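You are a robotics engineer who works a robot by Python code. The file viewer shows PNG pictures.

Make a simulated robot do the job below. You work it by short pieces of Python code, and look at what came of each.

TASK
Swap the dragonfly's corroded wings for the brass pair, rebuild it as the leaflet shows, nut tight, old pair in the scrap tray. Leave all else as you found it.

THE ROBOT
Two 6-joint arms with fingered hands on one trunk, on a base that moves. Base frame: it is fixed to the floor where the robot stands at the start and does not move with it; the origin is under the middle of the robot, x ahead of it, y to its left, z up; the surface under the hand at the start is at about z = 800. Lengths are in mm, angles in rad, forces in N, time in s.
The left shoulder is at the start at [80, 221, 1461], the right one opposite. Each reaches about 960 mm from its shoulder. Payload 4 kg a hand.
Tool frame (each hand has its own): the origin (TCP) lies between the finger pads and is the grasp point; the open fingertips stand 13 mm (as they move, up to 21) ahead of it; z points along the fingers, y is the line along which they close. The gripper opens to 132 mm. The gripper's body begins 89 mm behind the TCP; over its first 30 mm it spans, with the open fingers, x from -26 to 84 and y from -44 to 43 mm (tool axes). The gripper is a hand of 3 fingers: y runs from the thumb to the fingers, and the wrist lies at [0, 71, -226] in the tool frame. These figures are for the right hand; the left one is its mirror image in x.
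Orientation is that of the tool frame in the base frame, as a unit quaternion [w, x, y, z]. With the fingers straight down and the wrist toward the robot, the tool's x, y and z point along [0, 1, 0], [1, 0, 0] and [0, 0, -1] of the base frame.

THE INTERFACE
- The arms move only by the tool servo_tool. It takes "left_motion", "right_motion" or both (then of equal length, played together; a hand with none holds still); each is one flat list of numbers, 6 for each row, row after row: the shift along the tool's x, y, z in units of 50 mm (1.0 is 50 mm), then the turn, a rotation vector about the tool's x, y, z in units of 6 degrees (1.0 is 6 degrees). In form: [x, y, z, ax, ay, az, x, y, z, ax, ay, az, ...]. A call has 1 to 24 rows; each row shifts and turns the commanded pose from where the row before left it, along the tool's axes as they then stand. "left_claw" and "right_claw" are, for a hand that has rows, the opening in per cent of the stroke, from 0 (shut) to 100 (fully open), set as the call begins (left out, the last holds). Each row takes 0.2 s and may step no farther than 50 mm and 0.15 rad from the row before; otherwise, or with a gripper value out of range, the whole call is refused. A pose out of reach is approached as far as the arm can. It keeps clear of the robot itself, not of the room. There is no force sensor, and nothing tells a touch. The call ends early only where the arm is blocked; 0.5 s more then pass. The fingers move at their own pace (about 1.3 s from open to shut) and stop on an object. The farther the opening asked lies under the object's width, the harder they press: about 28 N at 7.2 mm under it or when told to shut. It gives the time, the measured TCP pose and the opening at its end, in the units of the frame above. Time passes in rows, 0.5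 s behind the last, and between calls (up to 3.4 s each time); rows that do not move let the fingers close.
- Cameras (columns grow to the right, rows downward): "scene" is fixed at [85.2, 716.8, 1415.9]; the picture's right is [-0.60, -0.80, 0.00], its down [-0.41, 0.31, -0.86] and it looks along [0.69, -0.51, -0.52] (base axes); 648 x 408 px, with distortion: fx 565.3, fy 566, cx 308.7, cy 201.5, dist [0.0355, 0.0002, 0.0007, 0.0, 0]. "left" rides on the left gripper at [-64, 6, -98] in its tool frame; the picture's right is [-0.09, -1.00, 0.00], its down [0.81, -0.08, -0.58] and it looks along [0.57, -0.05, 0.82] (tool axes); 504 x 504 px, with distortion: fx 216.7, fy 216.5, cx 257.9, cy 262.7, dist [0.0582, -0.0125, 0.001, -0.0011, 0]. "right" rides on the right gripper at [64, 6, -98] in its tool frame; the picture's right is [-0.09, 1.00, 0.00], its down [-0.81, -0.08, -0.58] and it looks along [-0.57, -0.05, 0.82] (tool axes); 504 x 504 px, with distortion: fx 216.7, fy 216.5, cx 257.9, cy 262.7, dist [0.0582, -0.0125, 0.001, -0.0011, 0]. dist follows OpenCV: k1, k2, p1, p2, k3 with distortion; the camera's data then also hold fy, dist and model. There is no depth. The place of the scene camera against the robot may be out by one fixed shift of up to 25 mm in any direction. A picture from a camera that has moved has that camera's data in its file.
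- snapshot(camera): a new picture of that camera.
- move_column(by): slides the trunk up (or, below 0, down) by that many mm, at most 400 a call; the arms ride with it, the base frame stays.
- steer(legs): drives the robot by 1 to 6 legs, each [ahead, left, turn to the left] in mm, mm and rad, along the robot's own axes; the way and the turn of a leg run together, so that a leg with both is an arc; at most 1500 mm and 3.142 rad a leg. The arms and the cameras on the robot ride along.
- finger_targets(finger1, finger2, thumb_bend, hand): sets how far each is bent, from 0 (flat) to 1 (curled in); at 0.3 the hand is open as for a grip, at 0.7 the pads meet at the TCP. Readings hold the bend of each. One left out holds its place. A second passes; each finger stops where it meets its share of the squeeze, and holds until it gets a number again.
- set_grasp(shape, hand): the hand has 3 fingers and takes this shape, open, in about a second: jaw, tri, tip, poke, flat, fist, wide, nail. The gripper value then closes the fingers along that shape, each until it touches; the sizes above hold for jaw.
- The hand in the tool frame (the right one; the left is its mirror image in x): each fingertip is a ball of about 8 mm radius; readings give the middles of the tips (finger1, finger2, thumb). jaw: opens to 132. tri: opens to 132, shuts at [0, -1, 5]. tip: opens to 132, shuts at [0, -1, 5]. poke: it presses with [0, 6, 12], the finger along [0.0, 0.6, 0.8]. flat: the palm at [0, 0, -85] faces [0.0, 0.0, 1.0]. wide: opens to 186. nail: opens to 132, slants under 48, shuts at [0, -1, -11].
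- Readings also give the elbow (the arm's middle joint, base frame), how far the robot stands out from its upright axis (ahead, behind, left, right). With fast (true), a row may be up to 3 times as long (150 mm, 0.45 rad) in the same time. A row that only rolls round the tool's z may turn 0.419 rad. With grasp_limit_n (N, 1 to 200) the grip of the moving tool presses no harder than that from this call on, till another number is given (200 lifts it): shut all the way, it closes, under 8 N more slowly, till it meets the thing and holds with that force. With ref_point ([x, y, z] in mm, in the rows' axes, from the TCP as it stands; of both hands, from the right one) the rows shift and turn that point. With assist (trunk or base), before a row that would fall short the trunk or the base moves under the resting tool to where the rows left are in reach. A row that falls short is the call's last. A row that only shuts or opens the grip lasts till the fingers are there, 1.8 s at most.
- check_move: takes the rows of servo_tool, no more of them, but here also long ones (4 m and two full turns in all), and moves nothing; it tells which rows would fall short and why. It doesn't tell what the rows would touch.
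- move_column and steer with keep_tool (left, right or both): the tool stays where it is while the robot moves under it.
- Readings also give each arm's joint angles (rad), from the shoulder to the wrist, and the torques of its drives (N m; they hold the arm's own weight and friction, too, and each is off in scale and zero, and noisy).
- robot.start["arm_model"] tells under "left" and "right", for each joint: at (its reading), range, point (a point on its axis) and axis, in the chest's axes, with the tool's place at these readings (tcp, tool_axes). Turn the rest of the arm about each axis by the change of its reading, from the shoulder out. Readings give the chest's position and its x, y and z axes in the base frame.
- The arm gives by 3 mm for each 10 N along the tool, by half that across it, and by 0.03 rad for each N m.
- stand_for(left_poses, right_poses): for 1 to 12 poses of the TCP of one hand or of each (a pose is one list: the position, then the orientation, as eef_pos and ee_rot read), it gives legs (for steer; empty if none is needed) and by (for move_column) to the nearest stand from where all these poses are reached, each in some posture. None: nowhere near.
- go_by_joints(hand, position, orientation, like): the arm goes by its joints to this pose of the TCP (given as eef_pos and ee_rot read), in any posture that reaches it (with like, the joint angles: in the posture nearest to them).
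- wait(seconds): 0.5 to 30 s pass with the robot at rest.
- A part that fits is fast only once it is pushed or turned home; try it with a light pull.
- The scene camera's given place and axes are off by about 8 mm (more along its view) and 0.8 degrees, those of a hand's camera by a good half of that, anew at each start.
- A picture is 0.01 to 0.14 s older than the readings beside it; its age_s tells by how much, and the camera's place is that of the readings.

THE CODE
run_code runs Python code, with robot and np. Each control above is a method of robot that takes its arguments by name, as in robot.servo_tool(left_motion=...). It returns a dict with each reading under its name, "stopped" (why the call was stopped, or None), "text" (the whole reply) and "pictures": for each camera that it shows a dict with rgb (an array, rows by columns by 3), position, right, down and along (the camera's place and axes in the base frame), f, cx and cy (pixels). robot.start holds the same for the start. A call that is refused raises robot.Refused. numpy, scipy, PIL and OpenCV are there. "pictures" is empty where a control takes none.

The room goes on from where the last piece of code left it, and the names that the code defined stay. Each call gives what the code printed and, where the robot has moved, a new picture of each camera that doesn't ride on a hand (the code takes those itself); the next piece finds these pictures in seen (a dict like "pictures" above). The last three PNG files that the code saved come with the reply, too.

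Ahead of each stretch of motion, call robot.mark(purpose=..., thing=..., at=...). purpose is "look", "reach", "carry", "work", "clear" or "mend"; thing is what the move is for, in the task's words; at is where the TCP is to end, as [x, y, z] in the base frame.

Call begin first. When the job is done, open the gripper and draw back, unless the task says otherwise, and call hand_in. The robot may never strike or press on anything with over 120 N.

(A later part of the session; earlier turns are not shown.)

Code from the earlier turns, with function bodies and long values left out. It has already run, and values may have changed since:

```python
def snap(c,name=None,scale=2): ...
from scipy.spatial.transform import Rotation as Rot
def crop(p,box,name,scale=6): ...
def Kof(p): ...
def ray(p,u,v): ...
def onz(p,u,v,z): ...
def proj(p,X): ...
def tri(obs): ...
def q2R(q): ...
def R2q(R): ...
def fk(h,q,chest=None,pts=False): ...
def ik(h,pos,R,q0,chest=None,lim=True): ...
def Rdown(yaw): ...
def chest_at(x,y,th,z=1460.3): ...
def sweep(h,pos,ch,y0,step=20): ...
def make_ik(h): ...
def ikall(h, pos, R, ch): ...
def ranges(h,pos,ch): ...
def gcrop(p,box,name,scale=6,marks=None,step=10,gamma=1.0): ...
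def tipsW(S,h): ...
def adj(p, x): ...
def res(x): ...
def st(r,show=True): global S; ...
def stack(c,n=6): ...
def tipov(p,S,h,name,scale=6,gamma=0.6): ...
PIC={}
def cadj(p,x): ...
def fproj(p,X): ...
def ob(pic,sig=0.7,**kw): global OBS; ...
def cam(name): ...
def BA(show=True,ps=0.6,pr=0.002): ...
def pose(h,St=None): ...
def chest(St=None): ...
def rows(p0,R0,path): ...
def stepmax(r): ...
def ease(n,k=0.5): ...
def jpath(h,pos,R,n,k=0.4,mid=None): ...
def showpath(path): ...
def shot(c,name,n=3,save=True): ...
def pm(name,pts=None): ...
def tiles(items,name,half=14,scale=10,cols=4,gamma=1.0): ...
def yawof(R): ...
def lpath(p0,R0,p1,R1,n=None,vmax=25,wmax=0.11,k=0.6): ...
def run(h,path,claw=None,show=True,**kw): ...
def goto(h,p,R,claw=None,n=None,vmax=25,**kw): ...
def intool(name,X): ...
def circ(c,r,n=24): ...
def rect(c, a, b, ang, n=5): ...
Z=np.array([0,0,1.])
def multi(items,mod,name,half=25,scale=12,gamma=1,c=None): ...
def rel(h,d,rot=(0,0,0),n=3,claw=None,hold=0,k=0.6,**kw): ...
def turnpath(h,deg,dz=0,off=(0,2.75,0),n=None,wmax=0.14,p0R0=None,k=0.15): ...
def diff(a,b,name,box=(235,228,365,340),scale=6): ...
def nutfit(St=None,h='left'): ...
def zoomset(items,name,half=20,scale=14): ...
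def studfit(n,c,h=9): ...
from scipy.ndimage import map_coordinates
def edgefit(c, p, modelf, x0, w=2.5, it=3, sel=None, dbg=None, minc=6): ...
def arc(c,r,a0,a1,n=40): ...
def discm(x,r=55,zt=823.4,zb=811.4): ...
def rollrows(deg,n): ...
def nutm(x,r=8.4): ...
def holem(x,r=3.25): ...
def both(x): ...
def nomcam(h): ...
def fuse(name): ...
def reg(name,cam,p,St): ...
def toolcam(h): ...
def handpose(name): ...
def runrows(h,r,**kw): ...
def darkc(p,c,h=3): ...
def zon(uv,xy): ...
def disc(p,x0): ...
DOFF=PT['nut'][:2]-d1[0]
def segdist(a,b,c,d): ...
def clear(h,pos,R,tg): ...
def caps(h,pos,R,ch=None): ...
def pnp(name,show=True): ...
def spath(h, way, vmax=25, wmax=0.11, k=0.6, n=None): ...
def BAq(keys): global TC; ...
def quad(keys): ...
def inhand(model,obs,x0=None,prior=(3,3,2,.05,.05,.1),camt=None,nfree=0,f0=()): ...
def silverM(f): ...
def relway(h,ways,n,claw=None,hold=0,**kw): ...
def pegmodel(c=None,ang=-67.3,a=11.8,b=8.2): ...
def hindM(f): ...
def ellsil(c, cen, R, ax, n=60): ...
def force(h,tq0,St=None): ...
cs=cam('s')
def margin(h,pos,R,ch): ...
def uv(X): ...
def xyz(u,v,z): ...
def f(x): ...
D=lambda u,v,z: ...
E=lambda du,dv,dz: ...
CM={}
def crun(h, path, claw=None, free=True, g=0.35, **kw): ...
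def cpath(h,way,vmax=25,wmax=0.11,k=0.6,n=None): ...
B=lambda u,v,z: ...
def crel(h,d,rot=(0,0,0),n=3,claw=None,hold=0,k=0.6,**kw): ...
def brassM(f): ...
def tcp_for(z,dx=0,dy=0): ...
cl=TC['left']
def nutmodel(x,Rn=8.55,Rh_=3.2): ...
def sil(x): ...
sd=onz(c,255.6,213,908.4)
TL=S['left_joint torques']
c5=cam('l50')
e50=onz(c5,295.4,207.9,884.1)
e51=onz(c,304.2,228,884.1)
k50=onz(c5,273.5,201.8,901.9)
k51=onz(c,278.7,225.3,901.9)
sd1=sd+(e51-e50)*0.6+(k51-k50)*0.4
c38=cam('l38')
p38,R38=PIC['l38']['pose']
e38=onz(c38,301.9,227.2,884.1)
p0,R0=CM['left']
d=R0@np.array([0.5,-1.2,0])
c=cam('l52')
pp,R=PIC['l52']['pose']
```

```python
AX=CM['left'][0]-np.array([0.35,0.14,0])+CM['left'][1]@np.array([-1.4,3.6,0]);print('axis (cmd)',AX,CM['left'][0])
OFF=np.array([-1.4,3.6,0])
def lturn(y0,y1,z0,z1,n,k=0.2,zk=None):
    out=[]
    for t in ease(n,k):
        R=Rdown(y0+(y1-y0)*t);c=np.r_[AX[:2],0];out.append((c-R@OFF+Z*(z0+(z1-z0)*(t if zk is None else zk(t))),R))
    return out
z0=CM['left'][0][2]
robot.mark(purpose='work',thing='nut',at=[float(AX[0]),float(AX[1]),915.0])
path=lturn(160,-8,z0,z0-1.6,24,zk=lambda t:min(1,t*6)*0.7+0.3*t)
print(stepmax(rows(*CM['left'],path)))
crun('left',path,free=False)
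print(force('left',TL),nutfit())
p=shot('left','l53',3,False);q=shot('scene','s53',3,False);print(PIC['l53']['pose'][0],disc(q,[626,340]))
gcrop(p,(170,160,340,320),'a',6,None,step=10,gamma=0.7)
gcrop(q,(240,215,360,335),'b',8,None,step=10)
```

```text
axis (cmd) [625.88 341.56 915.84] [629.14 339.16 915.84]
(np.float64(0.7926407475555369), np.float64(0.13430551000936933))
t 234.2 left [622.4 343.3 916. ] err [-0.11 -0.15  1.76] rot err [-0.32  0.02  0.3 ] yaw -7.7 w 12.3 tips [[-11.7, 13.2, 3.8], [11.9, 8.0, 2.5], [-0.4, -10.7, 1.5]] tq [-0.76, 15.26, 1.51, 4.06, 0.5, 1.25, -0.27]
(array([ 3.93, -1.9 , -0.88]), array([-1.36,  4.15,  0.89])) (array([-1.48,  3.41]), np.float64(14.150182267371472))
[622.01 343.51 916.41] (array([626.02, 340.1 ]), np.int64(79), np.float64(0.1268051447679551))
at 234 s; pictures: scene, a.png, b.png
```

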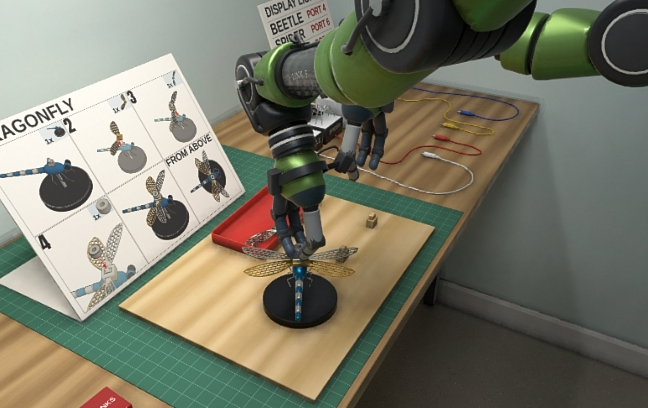

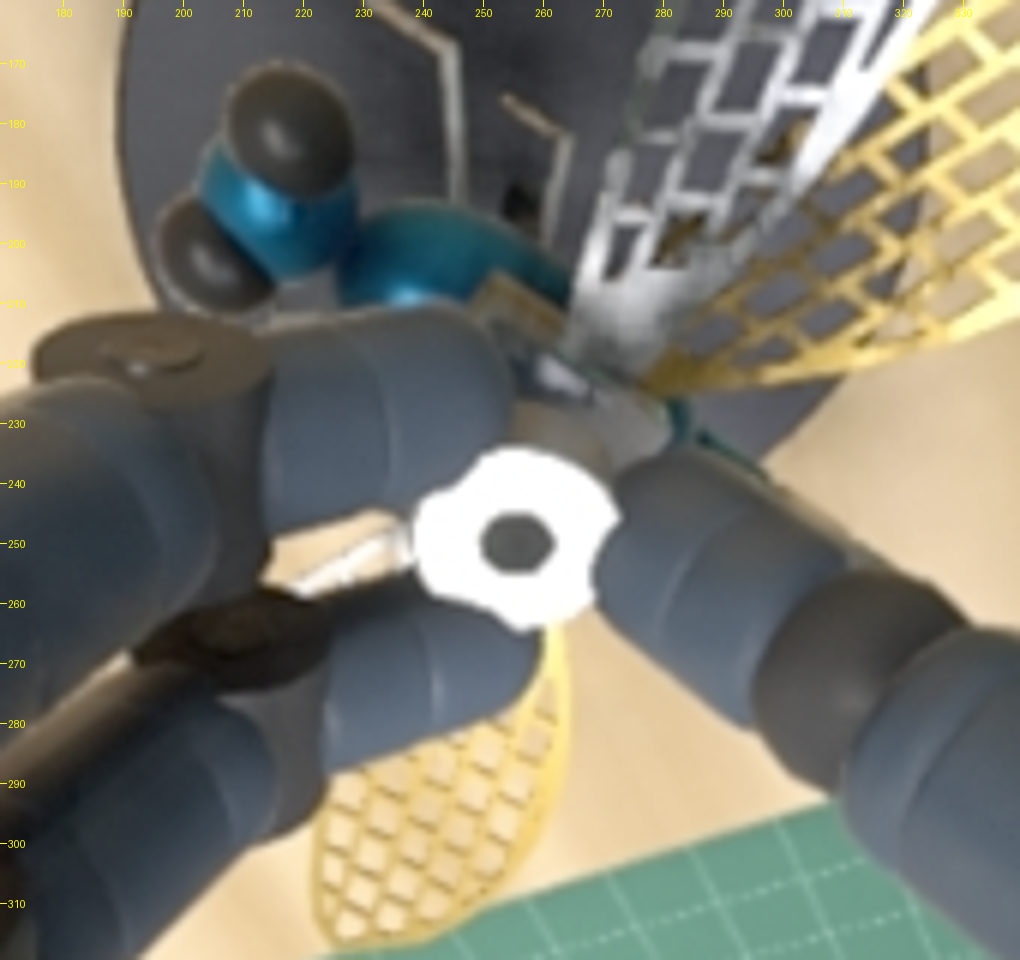

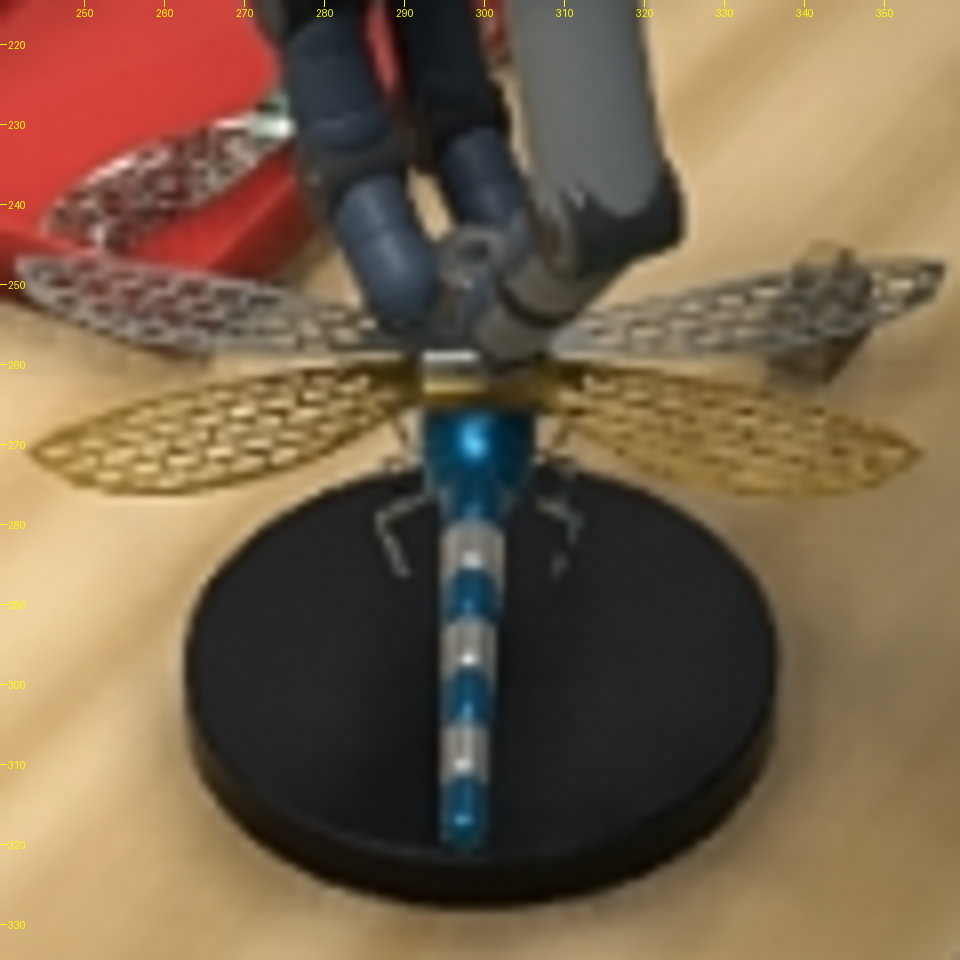

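```python
print(DOFF)
z0=CM['left'][0][2]
crun('left',lturn(-8,-175,z0,z0-0.3,24),free=False)
print(nutfit())
p=shot('left','l54',3,False);q2=shot('scene','s54',3,False);print(PIC['l54']['pose'][0],disc(q2,[626,340]))
gcrop(p,(170,160,340,320),'a',6,None,step=10,gamma=0.7)
gcrop(q2,(240,215,360,335),'b',8,None,step=10)
```

```text
[-1.15  0.93]
t 239.5 left [629.9 339.5 915.7] err [ 0.31 -0.98  1.76] rot err [ 0.07  0.25 -0.22] yaw -175.2 w 12.1 tips [[-12.1, 14.0, 4.3], [11.1, 5.8, 3.0], [-0.7, -9.8, 1.8]] tq [2.22, 8.5, 1.19, 5.51, 0.08, -0.16, -0.17]
(array([-2.62,  3.91]), np.float64(13.84560589876094))
[629.25 339.45 916.03] (array([626.08, 340.04]), np.int64(79), np.float64(0.10660016600077432))
at 240 s; pictures: scene, a.png, b.png
```

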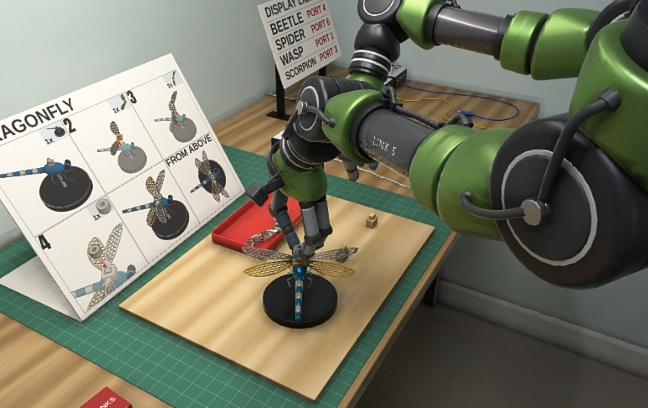

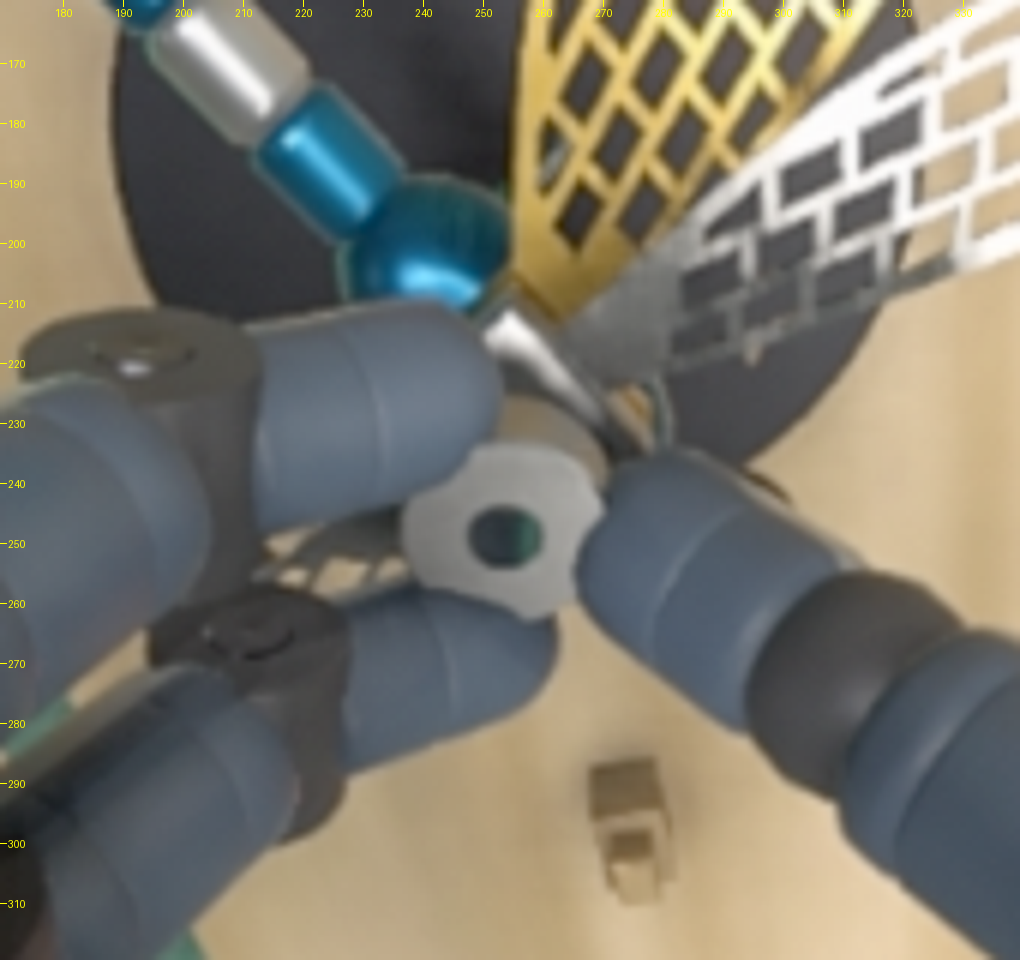

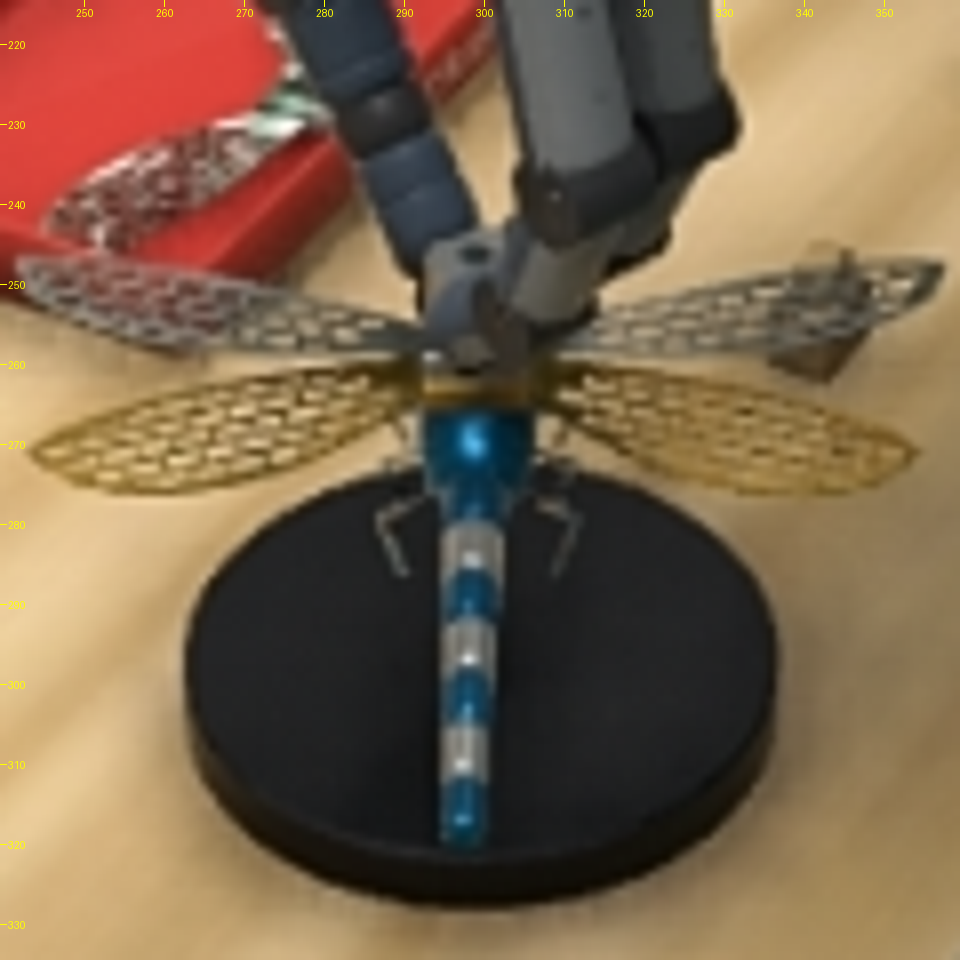

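```python
xy=np.array([626.05,340.07])+DOFF
for im,c0 in [(q,(299,245)),(q2,(299,246))]:
    u=darkc(im,c0,2);print(u,zon(u,xy))
TLp=S['left_joint torques'];zb=pose('left')[0][2]
p0,R0=CM['left']
crun('left',[(p0+Z*2.5,R0),(p0+Z*4.8,R0)],free=False)
print(force('left',TLp),pose('left')[0][2]-zb)
p=shot('left','l55',3,False);q3=shot('scene','s55',3,False);print(PIC['l55']['pose'][0])
u=darkc(q3,(299,246),2);print(u,zon(u,xy))
tiles([('l54',(258,238)),('l55',(258,238)),(q2,(299,252)),(q3,(299,252))],'a',half=26,scale=9,cols=2,gamma=0.7)
```

```text
[298.97 245.93] (np.float64(917.7853265189816), array([-0.05,  0.  ]))
[298.96 246.29] (np.float64(917.165289622628), array([-0.04,  0.  ]))
t 240.5 left [628.5 339.7 917.8] err [-1.09 -0.78 -0.94] rot err [ 0.07  0.25 -0.06] yaw -175.1 w 11.1 tips [[-12.1, 14.0, 4.3], [11.6, 6.7, 3.2], [-0.7, -9.8, 1.8]] tq [1.29, 12.43, 1.42, 9.28, 0.12, 0.77, 0.06]
(array([ 1.53, -1.59,  7.36]), array([ 1.71, -1.36, -7.37])) 2.099999999999909
[628.69 340.   917.95]
[299.26 246.44] (np.float64(916.8858838264496), array([-0.33,  0.  ]))
at 241 s; pictures: scene, a.png
```

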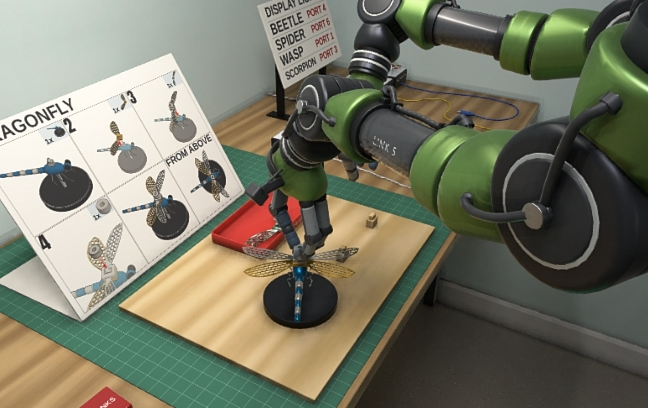

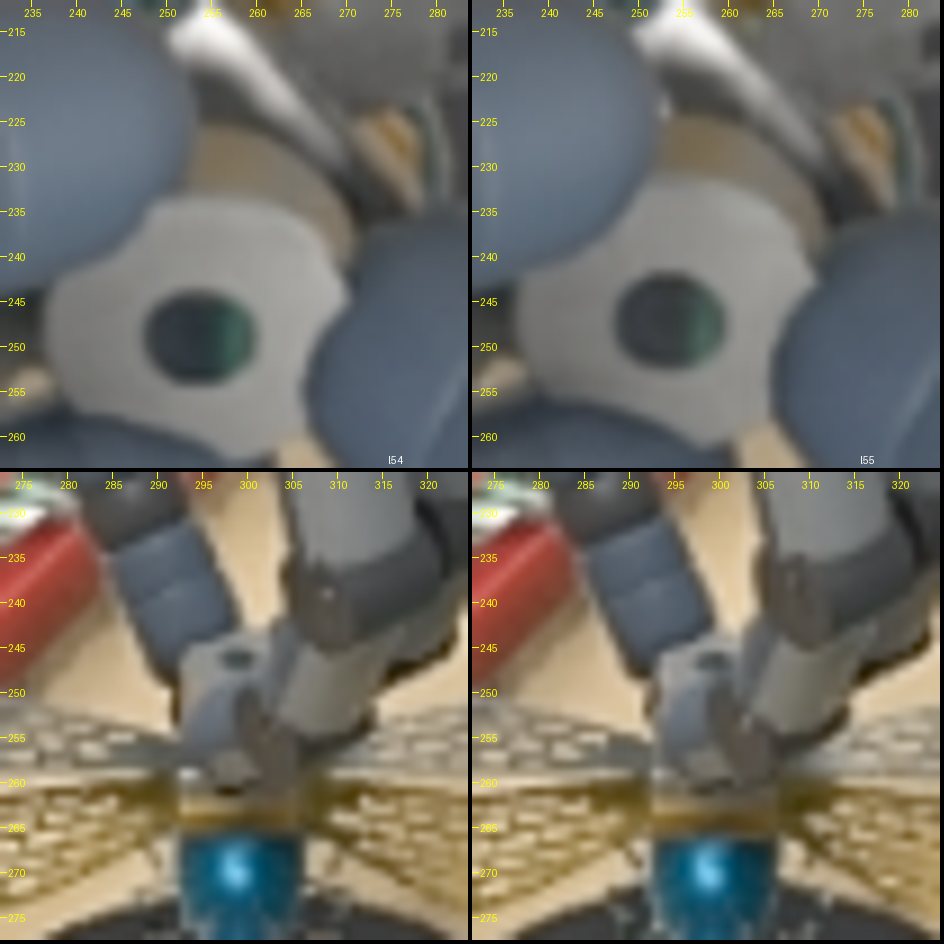

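```python
AX=np.array([625.3,341.3]);OFF=np.array([-0.6,3.2,0])
def nutz(im,guess):
    d=disc(im,[626,340])[0];xy=d+DOFF;g=fproj(cs,np.r_[xy,guess])[0];u=darkc(im,(int(round(g[0])),int(round(g[1]))),2);z,r=zon(u,xy);return round(z,2),d.round(2),u.round(2),r.round(2)
def back(zup=921.5,y1=160):
    p0,R0=CM['left'];y0=yawof(R0);y0=y0 if y0<y1-1 else y0-360
    pu=np.r_[AX+(p0[:2]-AX)*0.5,zup]
    r=rows(p0,R0,[(p0,R0),(pu,R0)])+rollrows(y1-y0,int(np.ceil((y1-y0)/17)))
    st(robot.servo_tool(left_motion=r,left_claw=30),False);CM['left']=[pu,Rdown(y1)]
    p,R=pose('left');print('t',S['clock'],S['stopped'],'err',p-pu,'rot',np.degrees(Rot.from_matrix(R@Rdown(y1).T).as_rotvec()),S['left_joint torques'])
def down(z,y1=160):
    R=Rdown(y1);tg=np.r_[AX,z]-R@OFF
    crun('left',lpath(*CM['left'],tg,R,2),claw=17,free=False)
back()
q4=shot('scene','s56',4,False);p=shot('left','l56',3,False);print(nutz(q4,917))
down(917.6)
p2=shot('left','l57',3,False);print(PIC['l57']['pose'][0])
tiles([('l56',(256,240)),('l57',(256,240)),(q4,(299,252))],'a',half=34,scale=7,cols=2,gamma=0.7)
```

```text
t 246.4 None err [-0.44  0.41  2.2 ] rot [-0.23  0.12 -0.04] [0.5, 9.8, 1.89, 5.94, 0.28, -0.05, -0.14]
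(np.float64(920.06), array([626.18, 339.45]), array([298.88, 244.43]), array([ 0.33, -0.  ]))
t 247.3 left [628.3 338.7 920.1] err [ 0.2  -0.94  2.5 ] rot err [-0.16  0.03 -0.11] yaw 159.9 w 26.1 tips [[-12.4, 19.5, 4.1], [11.7, 17.4, 3.7], [0.2, -19.0, 2.9]] tq [0.72, 9.0, 2.41, 6.17, 0.24, 0.14, -0.21]
[628.07 339.15 919.1 ]
at 247 s; pictures: scene, a.png
```

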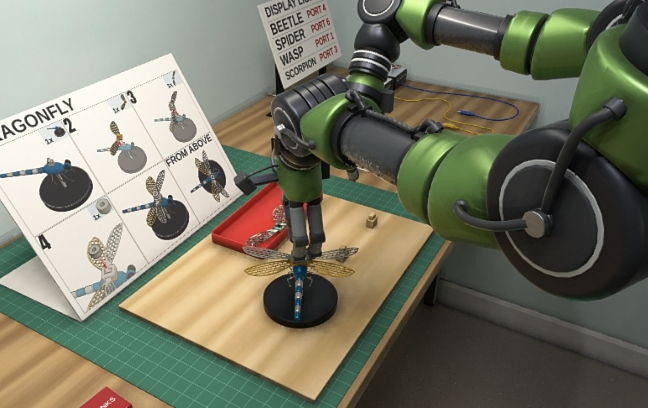

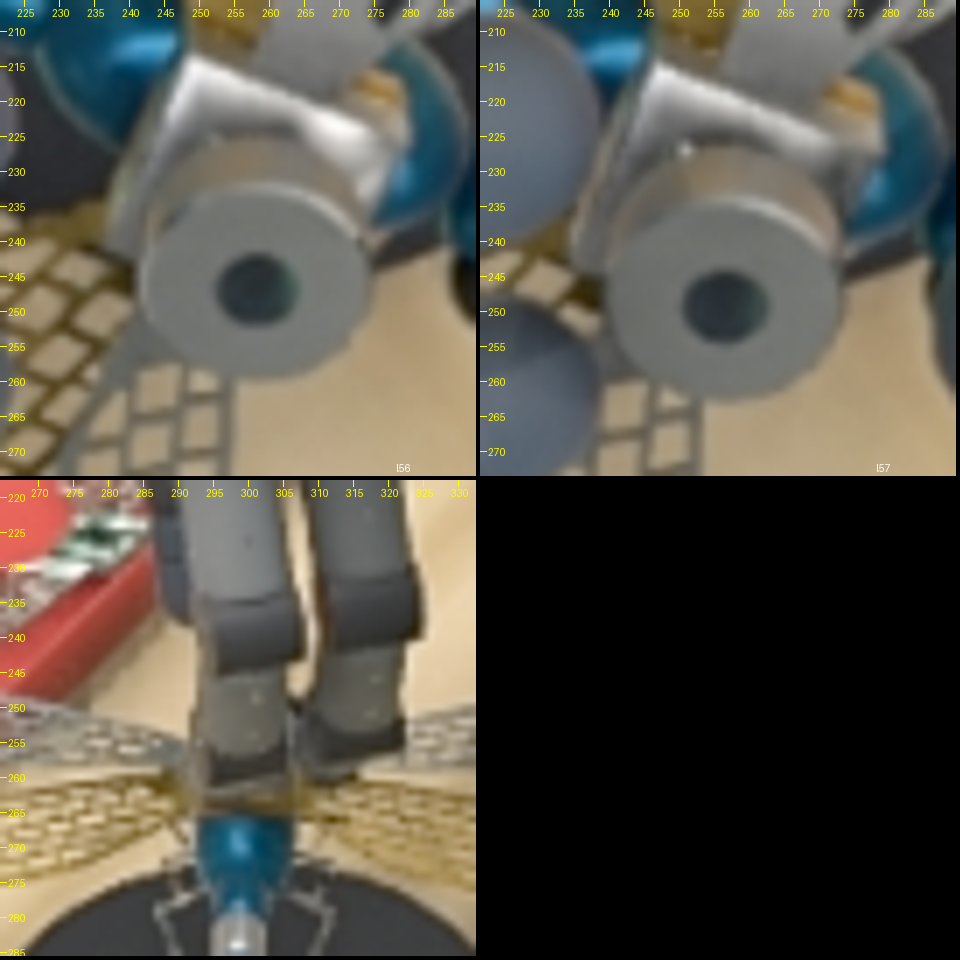

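```python
CM['left'][0]=CM['left'][0]+np.array([0,-0.3,1.8])
def stroke(zg,dz=0.9,y0=160,y1=-175,tag='l'):
    R=Rdown(y0);g=(np.r_[AX,zg]-R@OFF,R)
    crun('left',[g],free=False) if np.linalg.norm(g[0]-CM['left'][0])>1.2 else None
    ym=y0-(y0-y1)*0.47
    path=[g,g]+lturn(y0,ym,zg,zg-dz*0.47,22,k=0.15)
    crun('left',path,claw=2,free=False);print('   fit',nutfit())
    crun('left',lturn(ym,y1,zg-dz*0.47,zg-dz,24,k=0.15),free=False);print('   fit',nutfit())
AX=AX+np.array([0,-0.3])
stroke(918.5)
p=shot('left','l58',3,False);q5=shot('scene','s58',4,False);print(PIC['l58']['pose'][0],nutz(q5,916))
tiles([('l58',(256,240)),(q5,(299,252))],'a',half=34,scale=7,cols=2,gamma=0.7)
gcrop(q5,(240,215,360,335),'b',8,None,step=10)
```

```text
t 253.0 left [622.4 340.7 918.2] err [ 0.32 -0.76  0.12] rot err [-0.24  0.08  0.04] yaw 2.6 w 14.6 tips [[-12.2, 11.6, 2.9], [11.9, 8.9, 3.1], [-0.2, -12.2, 1.2]] tq [-0.08, 15.69, 1.73, 5.57, 0.74, -0.89, -0.34]
   fit (array([-1.04,  2.3 ]), np.float64(14.525763938954807))
t 258.3 left [628.3 340.1 916.8] err [-0.24 -0.58 -0.8 ] rot err [ 0.15  0.17 -0.13] yaw -175.1 w 13.8 tips [[-12.2, 11.6, 2.9], [11.9, 8.9, 3.1], [0.0, -11.0, 2.8]] tq [3.78, 10.98, 2.12, 8.7, -0.77, 0.37, -0.52]
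   fit (array([-0.95,  3.08]), np.float64(14.110462034591917))
[628.27 340.16 917.54] (np.float64(914.91), array([626.22, 339.38]), array([299.3 , 247.34]), array([-0.03,  0.  ]))
at 258 s; pictures: scene, a.png, b.png
```

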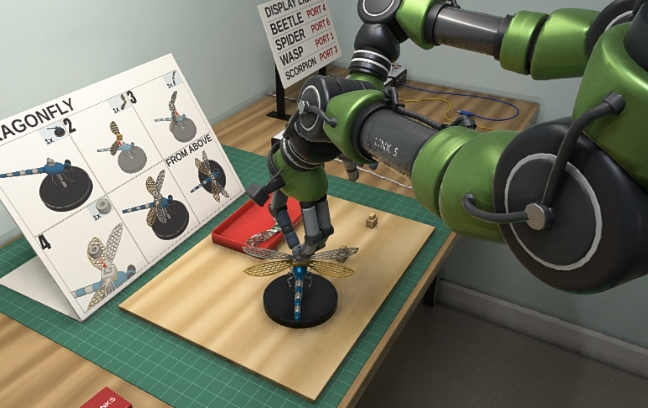

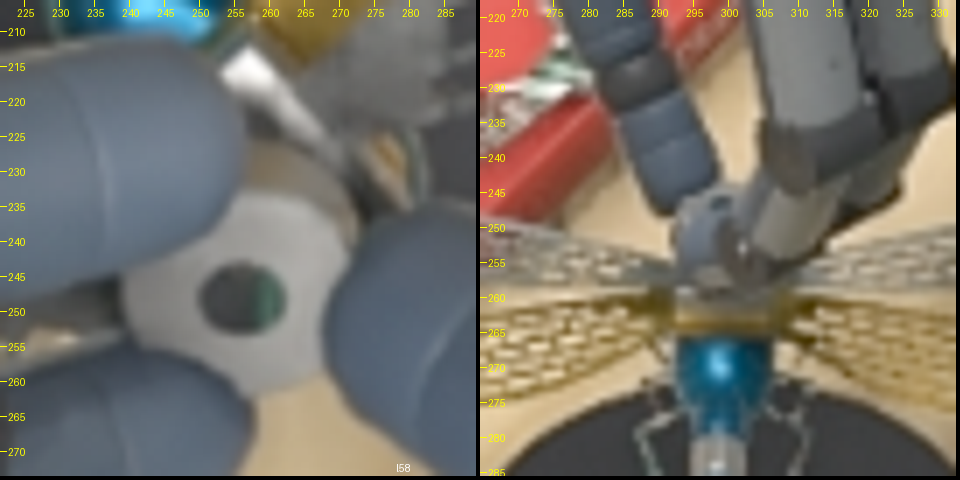

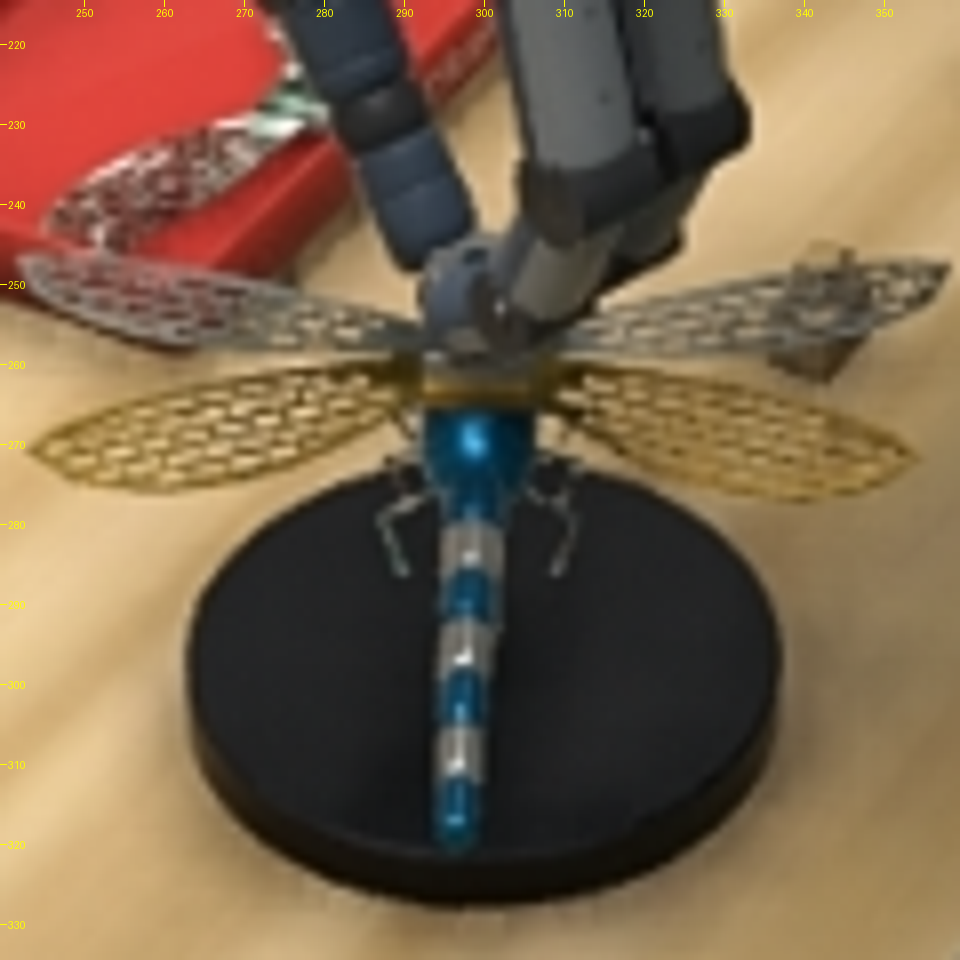

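```python
back(921.0)
p=shot('left','l59',3,False)
down(916.9)
p2=shot('left','l60',3,False);print(PIC['l60']['pose'][0])
def nutH(name,guess=None):
    # nut top height from hub corner + nut rim in the left camera
    pass
tiles([('l57',(256,240)),('l60',(256,240))],'a',half=34,scale=8,cols=2,gamma=0.7)
```

```text
t 264.1 None err [ 0.48 -0.34  0.9 ] rot [-0.19 -0.13 -0.2 ] [0.8, 9.85, 1.81, 6.19, 0.24, 0.3, -0.06]
t 265.1 left [627.7 338.8 917.2] err [-0.4  -0.54  0.3 ] rot err [-0.16  0.03 -0.36] yaw 159.6 w 22.9 tips [[-12.3, 16.5, 3.4], [11.8, 14.9, 4.7], [-0.2, -17.0, 2.4]] tq [1.77, 10.16, 2.33, 6.23, 0.27, 0.31, -0.16]
[627.5  338.43 917.36]
at 265 s; pictures: scene, a.png
```

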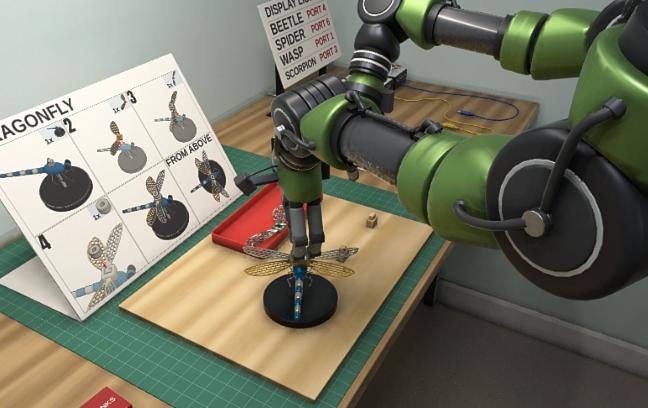

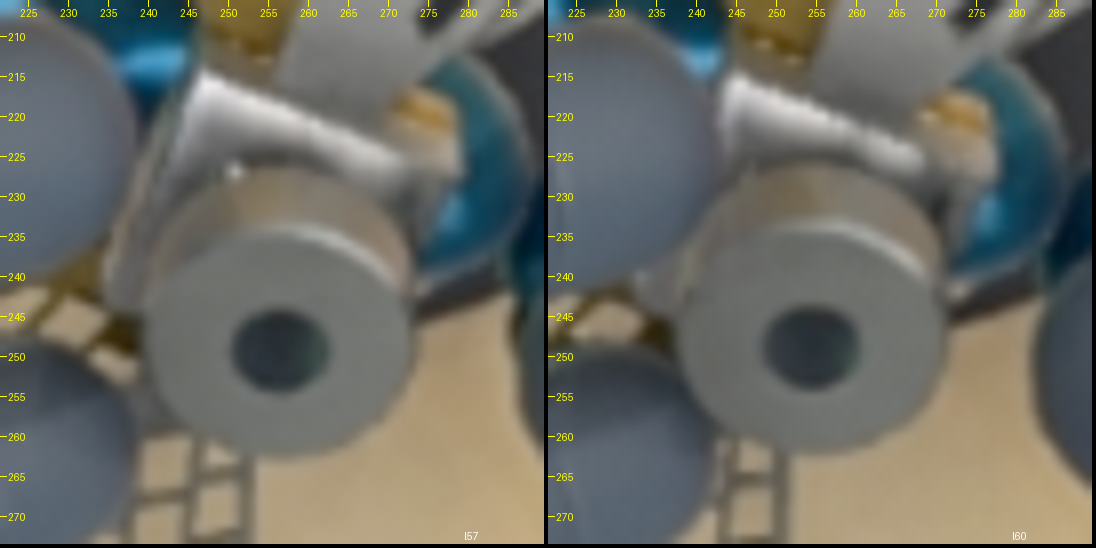

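```python
AX=AX+np.array([-0.4,0.15])
stroke(917.0,dz=0.7)
p=shot('left','l61',3,False);q6=shot('scene','s61',4,False);print(PIC['l61']['pose'][0],nutz(q6,915))
tiles([('l61',(256,240)),(q6,(299,252))],'a',half=34,scale=7,cols=2,gamma=0.7)
gcrop(q6,(240,215,360,335),'b',8,None,step=10)
```

```text
t 271.3 left [621.3 342.4 915.8] err [-0.38  0.79 -0.87] rot err [-0.41  0.07 -0.12] yaw 2.4 w 11.1 tips [[-11.8, 12.2, 3.8], [12.2, 11.6, 3.5], [-0.3, -12.4, 3.1]] tq [1.33, 14.87, 1.87, 4.2, 0.38, -0.77, -0.15]
   fit (array([-0.03,  2.71]), np.float64(15.116813735030938))
t 277.5 left [627.9 340.6 917.4] err [-0.24 -0.23  1.1 ] rot err [ 0.25 -0.07 -0.06] yaw -175.1 w 10.4 tips [[-11.8, 12.2, 3.8], [11.7, 9.8, 2.4], [-0.2, -11.2, 3.6]] tq [0.81, 9.84, 3.11, 8.56, -0.11, 0.06, -0.16]
   fit (array([-0.86,  3.05]), np.float64(14.262312082228107))
[628.14 340.78 917.52] (np.float64(914.76), array([626.03, 339.54]), array([299.08, 247.53]), array([ 0.17, -0.  ]))
at 278 s; pictures: scene, a.png, b.png
```

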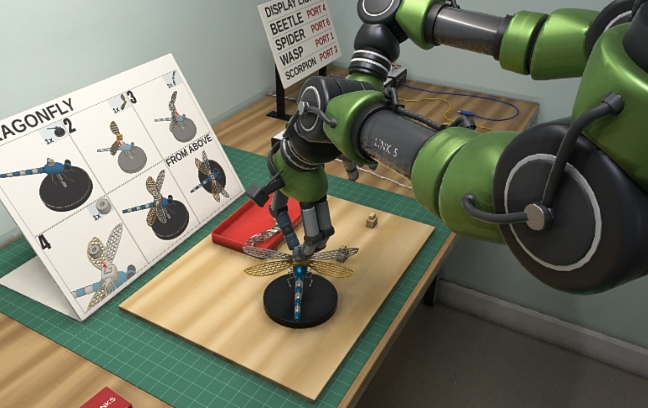

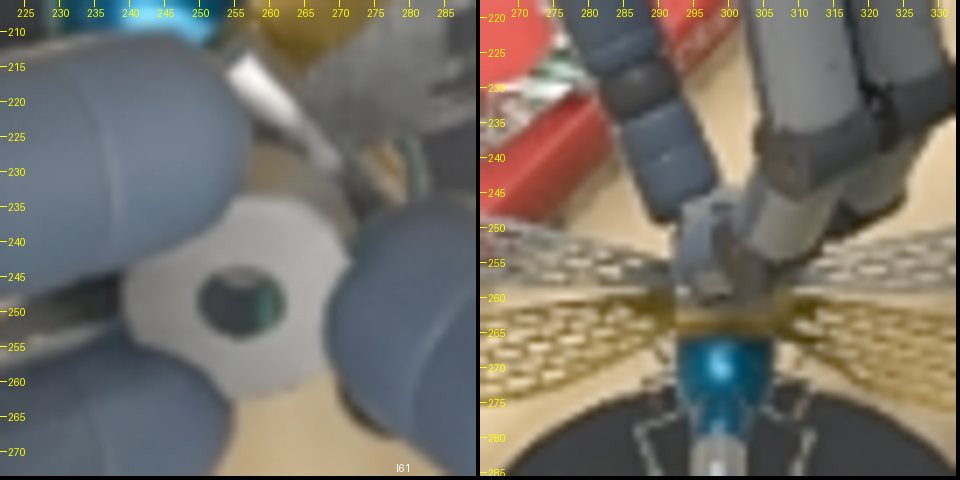

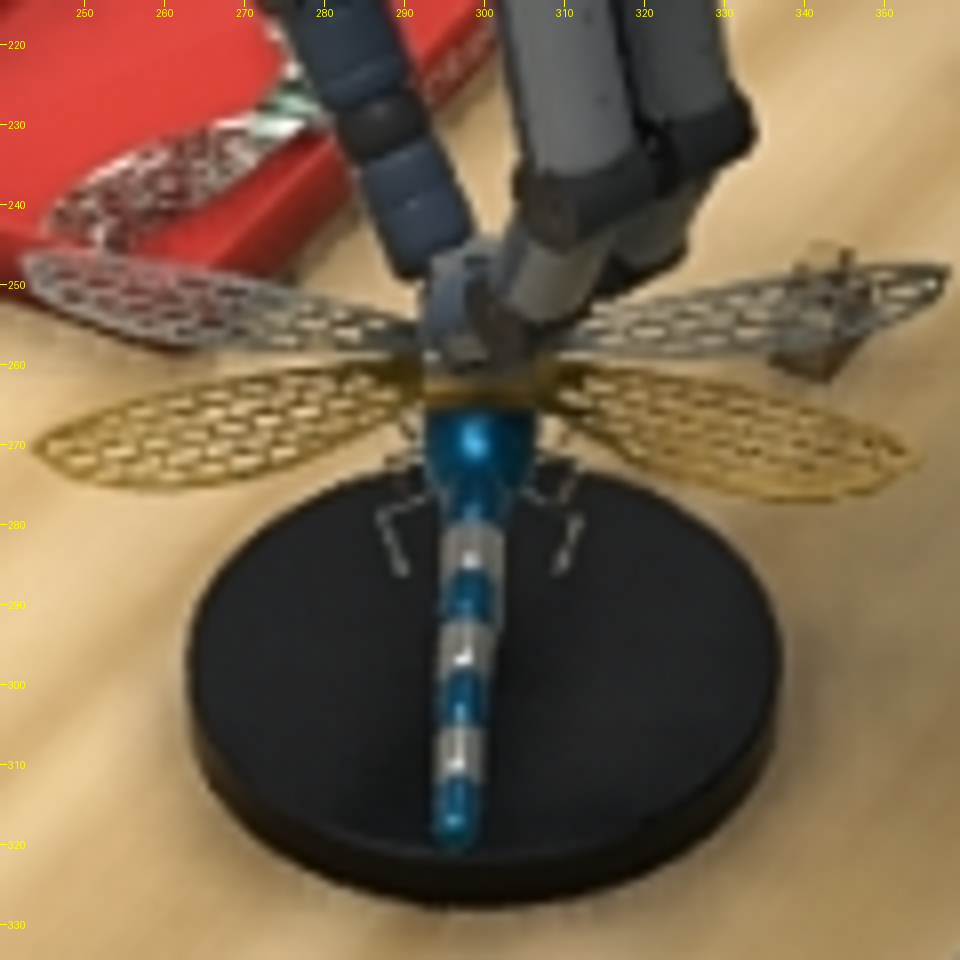

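```python
back(920.5)
down(916.4)
p2=shot('left','l62',5,False);print(PIC['l62']['pose'][0])
for n in ['l2','l3','l4','l5','l6','l7','l8','l9','l10','l11','l12','l13','l14','l15','l16','l17','l18','l19','l20','l21','l22','l23','l24','l25','l26','l27','l28','l29','l30','l31','l32','l33','l34','l35','l36','l37']:
    print(n,PIC[n]['S']['clock'],PIC[n]['pose'][0].round(1),round(yawof(PIC[n]['pose'][1])),PIC[n]['S']['left_width'],end=' | ')
tiles([('l62',(256,243)),('l3',(256,243)),('l4',(256,243)),('l5',(256,243))],'a',half=26,scale=10,cols=2,gamma=0.7)
```

```text
t 283.8 None err [-0.82 -0.39  1.8 ] rot [-0.19 -0.13 -0.36] [0.98, 9.72, 1.73, 5.71, 0.39, 0.33, -0.15]
t 284.8 left [627. 340. 917.] err [-0.7   0.51  0.6 ] rot err [-0.19 -0.13 -0.36] yaw 159.6 w 24.2 tips [[-12.1, 19.4, 3.6], [12.4, 18.2, 4.8], [-0.7, -18.9, 2.4]] tq [1.08, 9.74, 2.11, 6.29, 0.34, 0.19, -0.08]
[627.23 339.78 917.64]
l2 10.5 [ 615.4  343.7 1011.7] -150 42.4 | l3 12.1 [616.7 350.1 944. ] -175 34.5 | l4 13.3 [619.  351.7 915.2] -175 24.7 | l5 14.3 [618.7 351.9 913.9] -175 24.9 | l6 15.9 [618.7 351.7 913.2] -175 6.2 | l7 17.2 [617.5 353.2 914.8] -155 5.4 | l8 20.2 [615.7 351.6 914.9] -85 5.4 | l9 25.3 [623.  343.8 914.9] 80 5.7 | l10 28.2 [624.6 350.8 916. ] 160 5.4 | l11 28.9 [624.3 351.  916.4] 160 5.3 | l12 29.5 [623.7 350.5 917.3] 160 5.6 | l13 35.8 [623.1 350.2 922.7] -175 39.4 | l14 36.8 [623.2 349.1 915.5] -175 23.5 | l15 38.0 [622.4 349.2 915.5] -175 12.6 | l16 44.0 [620.9 349.8 916.9] 8 14.4 | l17 49.0 [623.1 346.7 919.6] 160 14.3 | l18 55.0 [626.3 351.3 922.5] -175 40.1 | l19 56.0 [626.2 346.7 917. ] -175 23.3 | l20 60.5 [621.9 351.8 916.7] -75 9.9 | l21 64.9 [623.8 344.3 916.8] 60 10.1 | l22 68.8 [628.1 348.  918.2] 160 10.1 | l23 75.3 [628.4 349.6 922.3] -175 41.5 | l24 76.3 [627.3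 348.  915.2] -175 23.2 | l25 81.4 [621.3 347.7 916.8] -56 6.4 | l26 82.6 [624.5 348.2 920. ] -55 29.4 | l27 84.0 [623.  347.1 917.1] -56 16.9 | l28 87.6 [621.4 341.9 916.7] 14 14.0 | l29 92.1 [628.7 343.7 918.4] 160 13.2 | l30 93.0 [628.2 344.4 919.2] 160 13.1 | l31 99.0 [628.4 344.3 924.3] -176 39.3 | l32 100.2 [628.  343.7 918.9] -176 21.9 | l33 105.5 [623.2 344.8 916.6] -20 9.2 | l34 110.8 [629.5 343.  917.8] 160 9.2 | l35 116.9 [629.4 345.2 922. ] -176 41.0 | l36 118.0 [629.9 343.3 916.5] -176 22.5 | l37 123.7 [622.5 343.8 918.7] -20 13.9 |
at 285 s; pictures: scene, a.png
```

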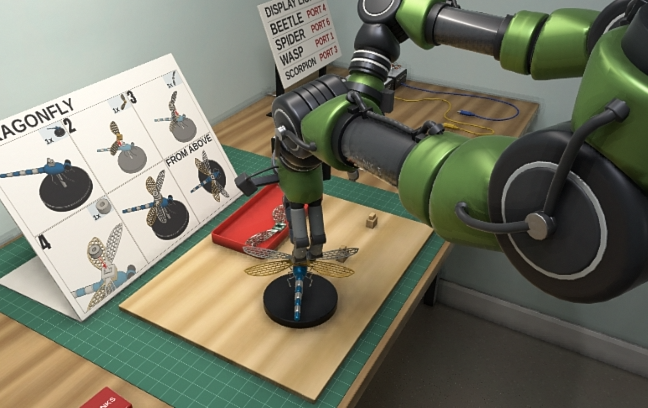

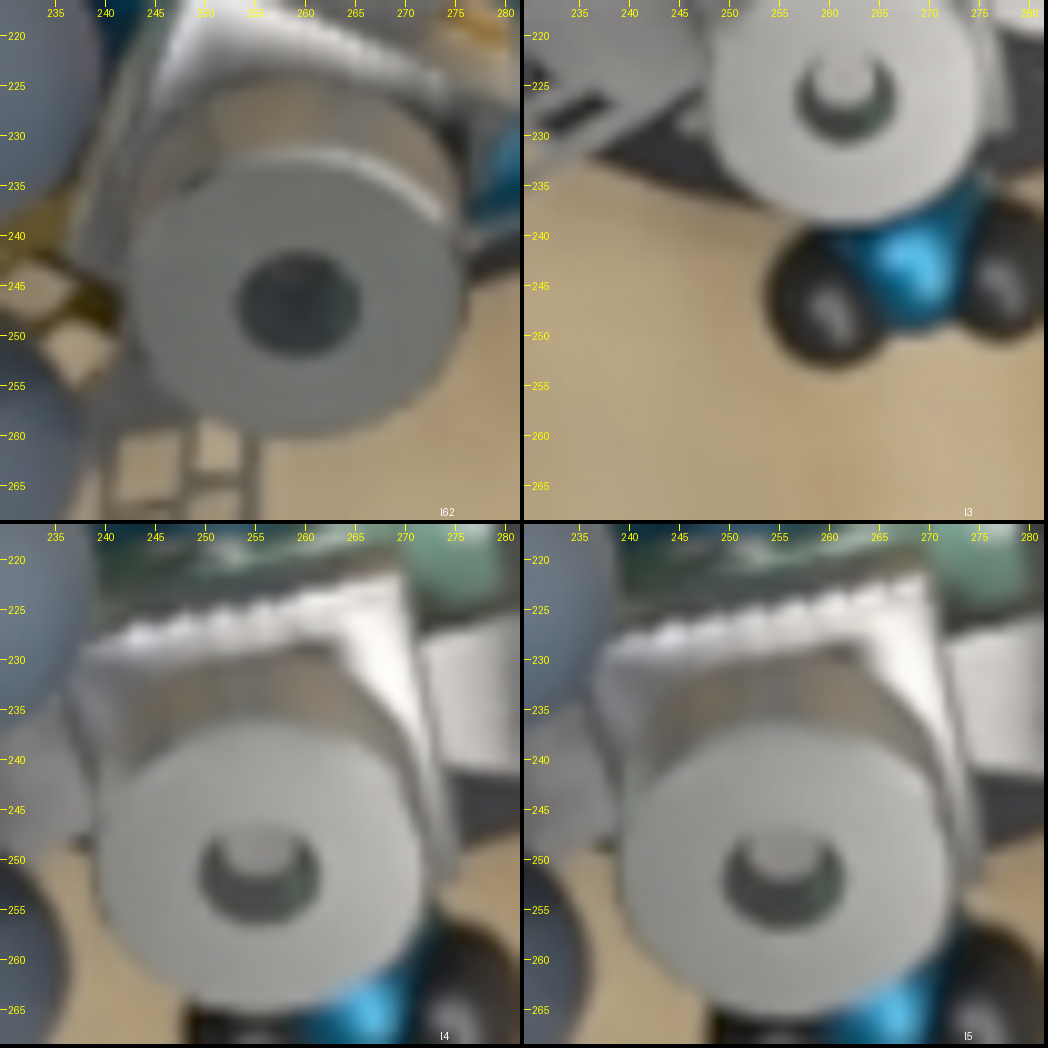

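```python
def gauge(name,c0,show=False):
    a=PIC[name]['p']['rgb'].astype(float).mean(2);u,v=c0
    # refine column by the hole's left/right edges
    xs=np.arange(u-9,u+9,0.1);pr=map_coordinates(a,[np.full_like(xs,v+1.5),xs],order=3);g=np.gradient(pr)
    ul=xs[:70][g[:70].argmin()];ur=xs[110:][g[110:].argmax()];uc=(ul+ur)/2
    ys=np.arange(v-8,v+9,0.1);pr=np.mean([map_coordinates(a,[ys,np.full_like(ys,uc+d)],order=3) for d in(-0.7,0,0.7)],0);g=np.gradient(pr)
    ib=100+g[100:].argmax();vb=ys[ib];m=(ys>vb-9.2)&(ys<vb-2.5);vs=ys[m][g[m].argmin()]
    return round(uc,1),round(vb,1),round(vs,1),round(vb-vs,2)
for n,c0 in [('l4',(255,251)),('l5',(255,252)),('l61',(256,248))]: print(n,gauge(n,c0))
tiles([(n,(256,248)) for n in ['l5','l14','l19','l24','l32','l36','l58','l61']],'a',half=14,scale=11,cols=4,gamma=0.8)
```

```text
l4 (np.float64(255.5), np.float64(256.6), np.float64(251.6), np.float64(5.0))
l5 (np.float64(255.5), np.float64(257.3), np.float64(252.0), np.float64(5.3))
l61 (np.float64(256.0), np.float64(254.1), np.float64(246.6), np.float64(7.5))
at 285 s; pictures: a.png
```

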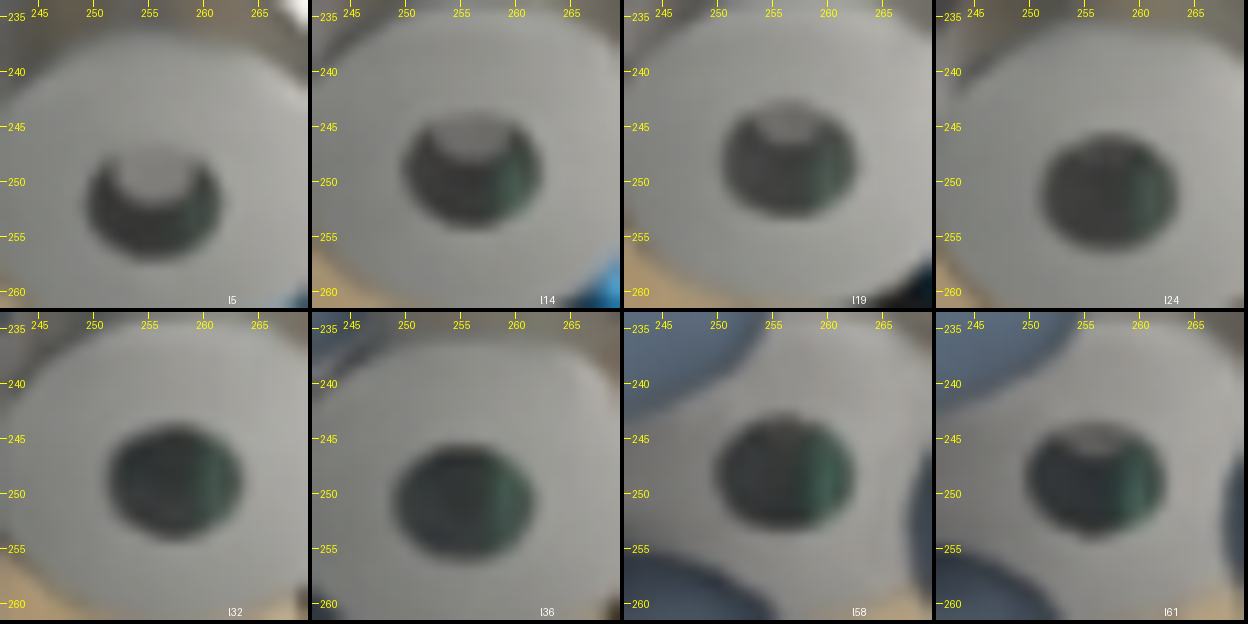

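```python
for n,c0 in [('l14',(256,249)),('l19',(256,248)),('l24',(257,251))]: print(n,gauge(n,c0))
print('nut in tool',onz(cl,259.2,247,2.6))
AX=AX+np.array([0.5,-0.3])
stroke(916.2,dz=0.4)
p=shot('left','l63',4,False);q7=shot('scene','s63',4,False);print(PIC['l63']['pose'][0],nutz(q7,914))
tiles([('l63',(256,240)),(q7,(299,252))],'a',half=34,scale=7,cols=2,gamma=0.7)
gcrop(q7,(240,215,360,335),'b',8,None,step=10)
print(gauge('l63',(256,248)))
```

```text
l14 (np.float64(256.3), np.float64(254.4), np.float64(248.2), np.float64(6.2))
l19 (np.float64(256.5), np.float64(253.4), np.float64(246.5), np.float64(6.9))
l24 (np.float64(257.3), np.float64(256.4), np.float64(248.5), np.float64(7.9))
nut in tool [-1.68  1.49  2.6 ]
t 291.2 left [623.5 340.6 916.2] err [ 1.32 -0.71  0.19] rot err [-0.24 -0.09 -0.12] yaw 2.4 w 12.4 tips [[-11.5, 10.8, 3.8], [11.7, 6.6, 4.1], [-0.2, -14.0, 2.4]] tq [0.41, 14.15, 2.23, 3.71, 1.0, -2.06, -0.47]
   fit (array([-1.4 ,  0.43]), np.float64(14.478416157138405))
t 296.4 left [627.2 339.4 914.9] err [-1.44 -1.13 -0.9 ] rot err [0.07 0.25 0.11] yaw -174.9 w 12.0 tips [[-11.5, 10.8, 3.8], [11.7, 6.6, 4.1], [-0.2, -14.0, 2.4]] tq [2.84, 11.48, 1.03, 8.25, -0.55, 1.05, -0.33]
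   fit (array([-1.4 ,  0.43]), np.float64(14.478416157138405))
[627.3  339.88 916.14] (np.float64(913.18), array([625.97, 339.39]), array([299.88, 248.41]), array([-0.5 ,  0.01]))
(np.float64(259.1), np.float64(252.6), np.float64(246.4), np.float64(6.2))
at 296 s; pictures: scene, a.png, b.png
```

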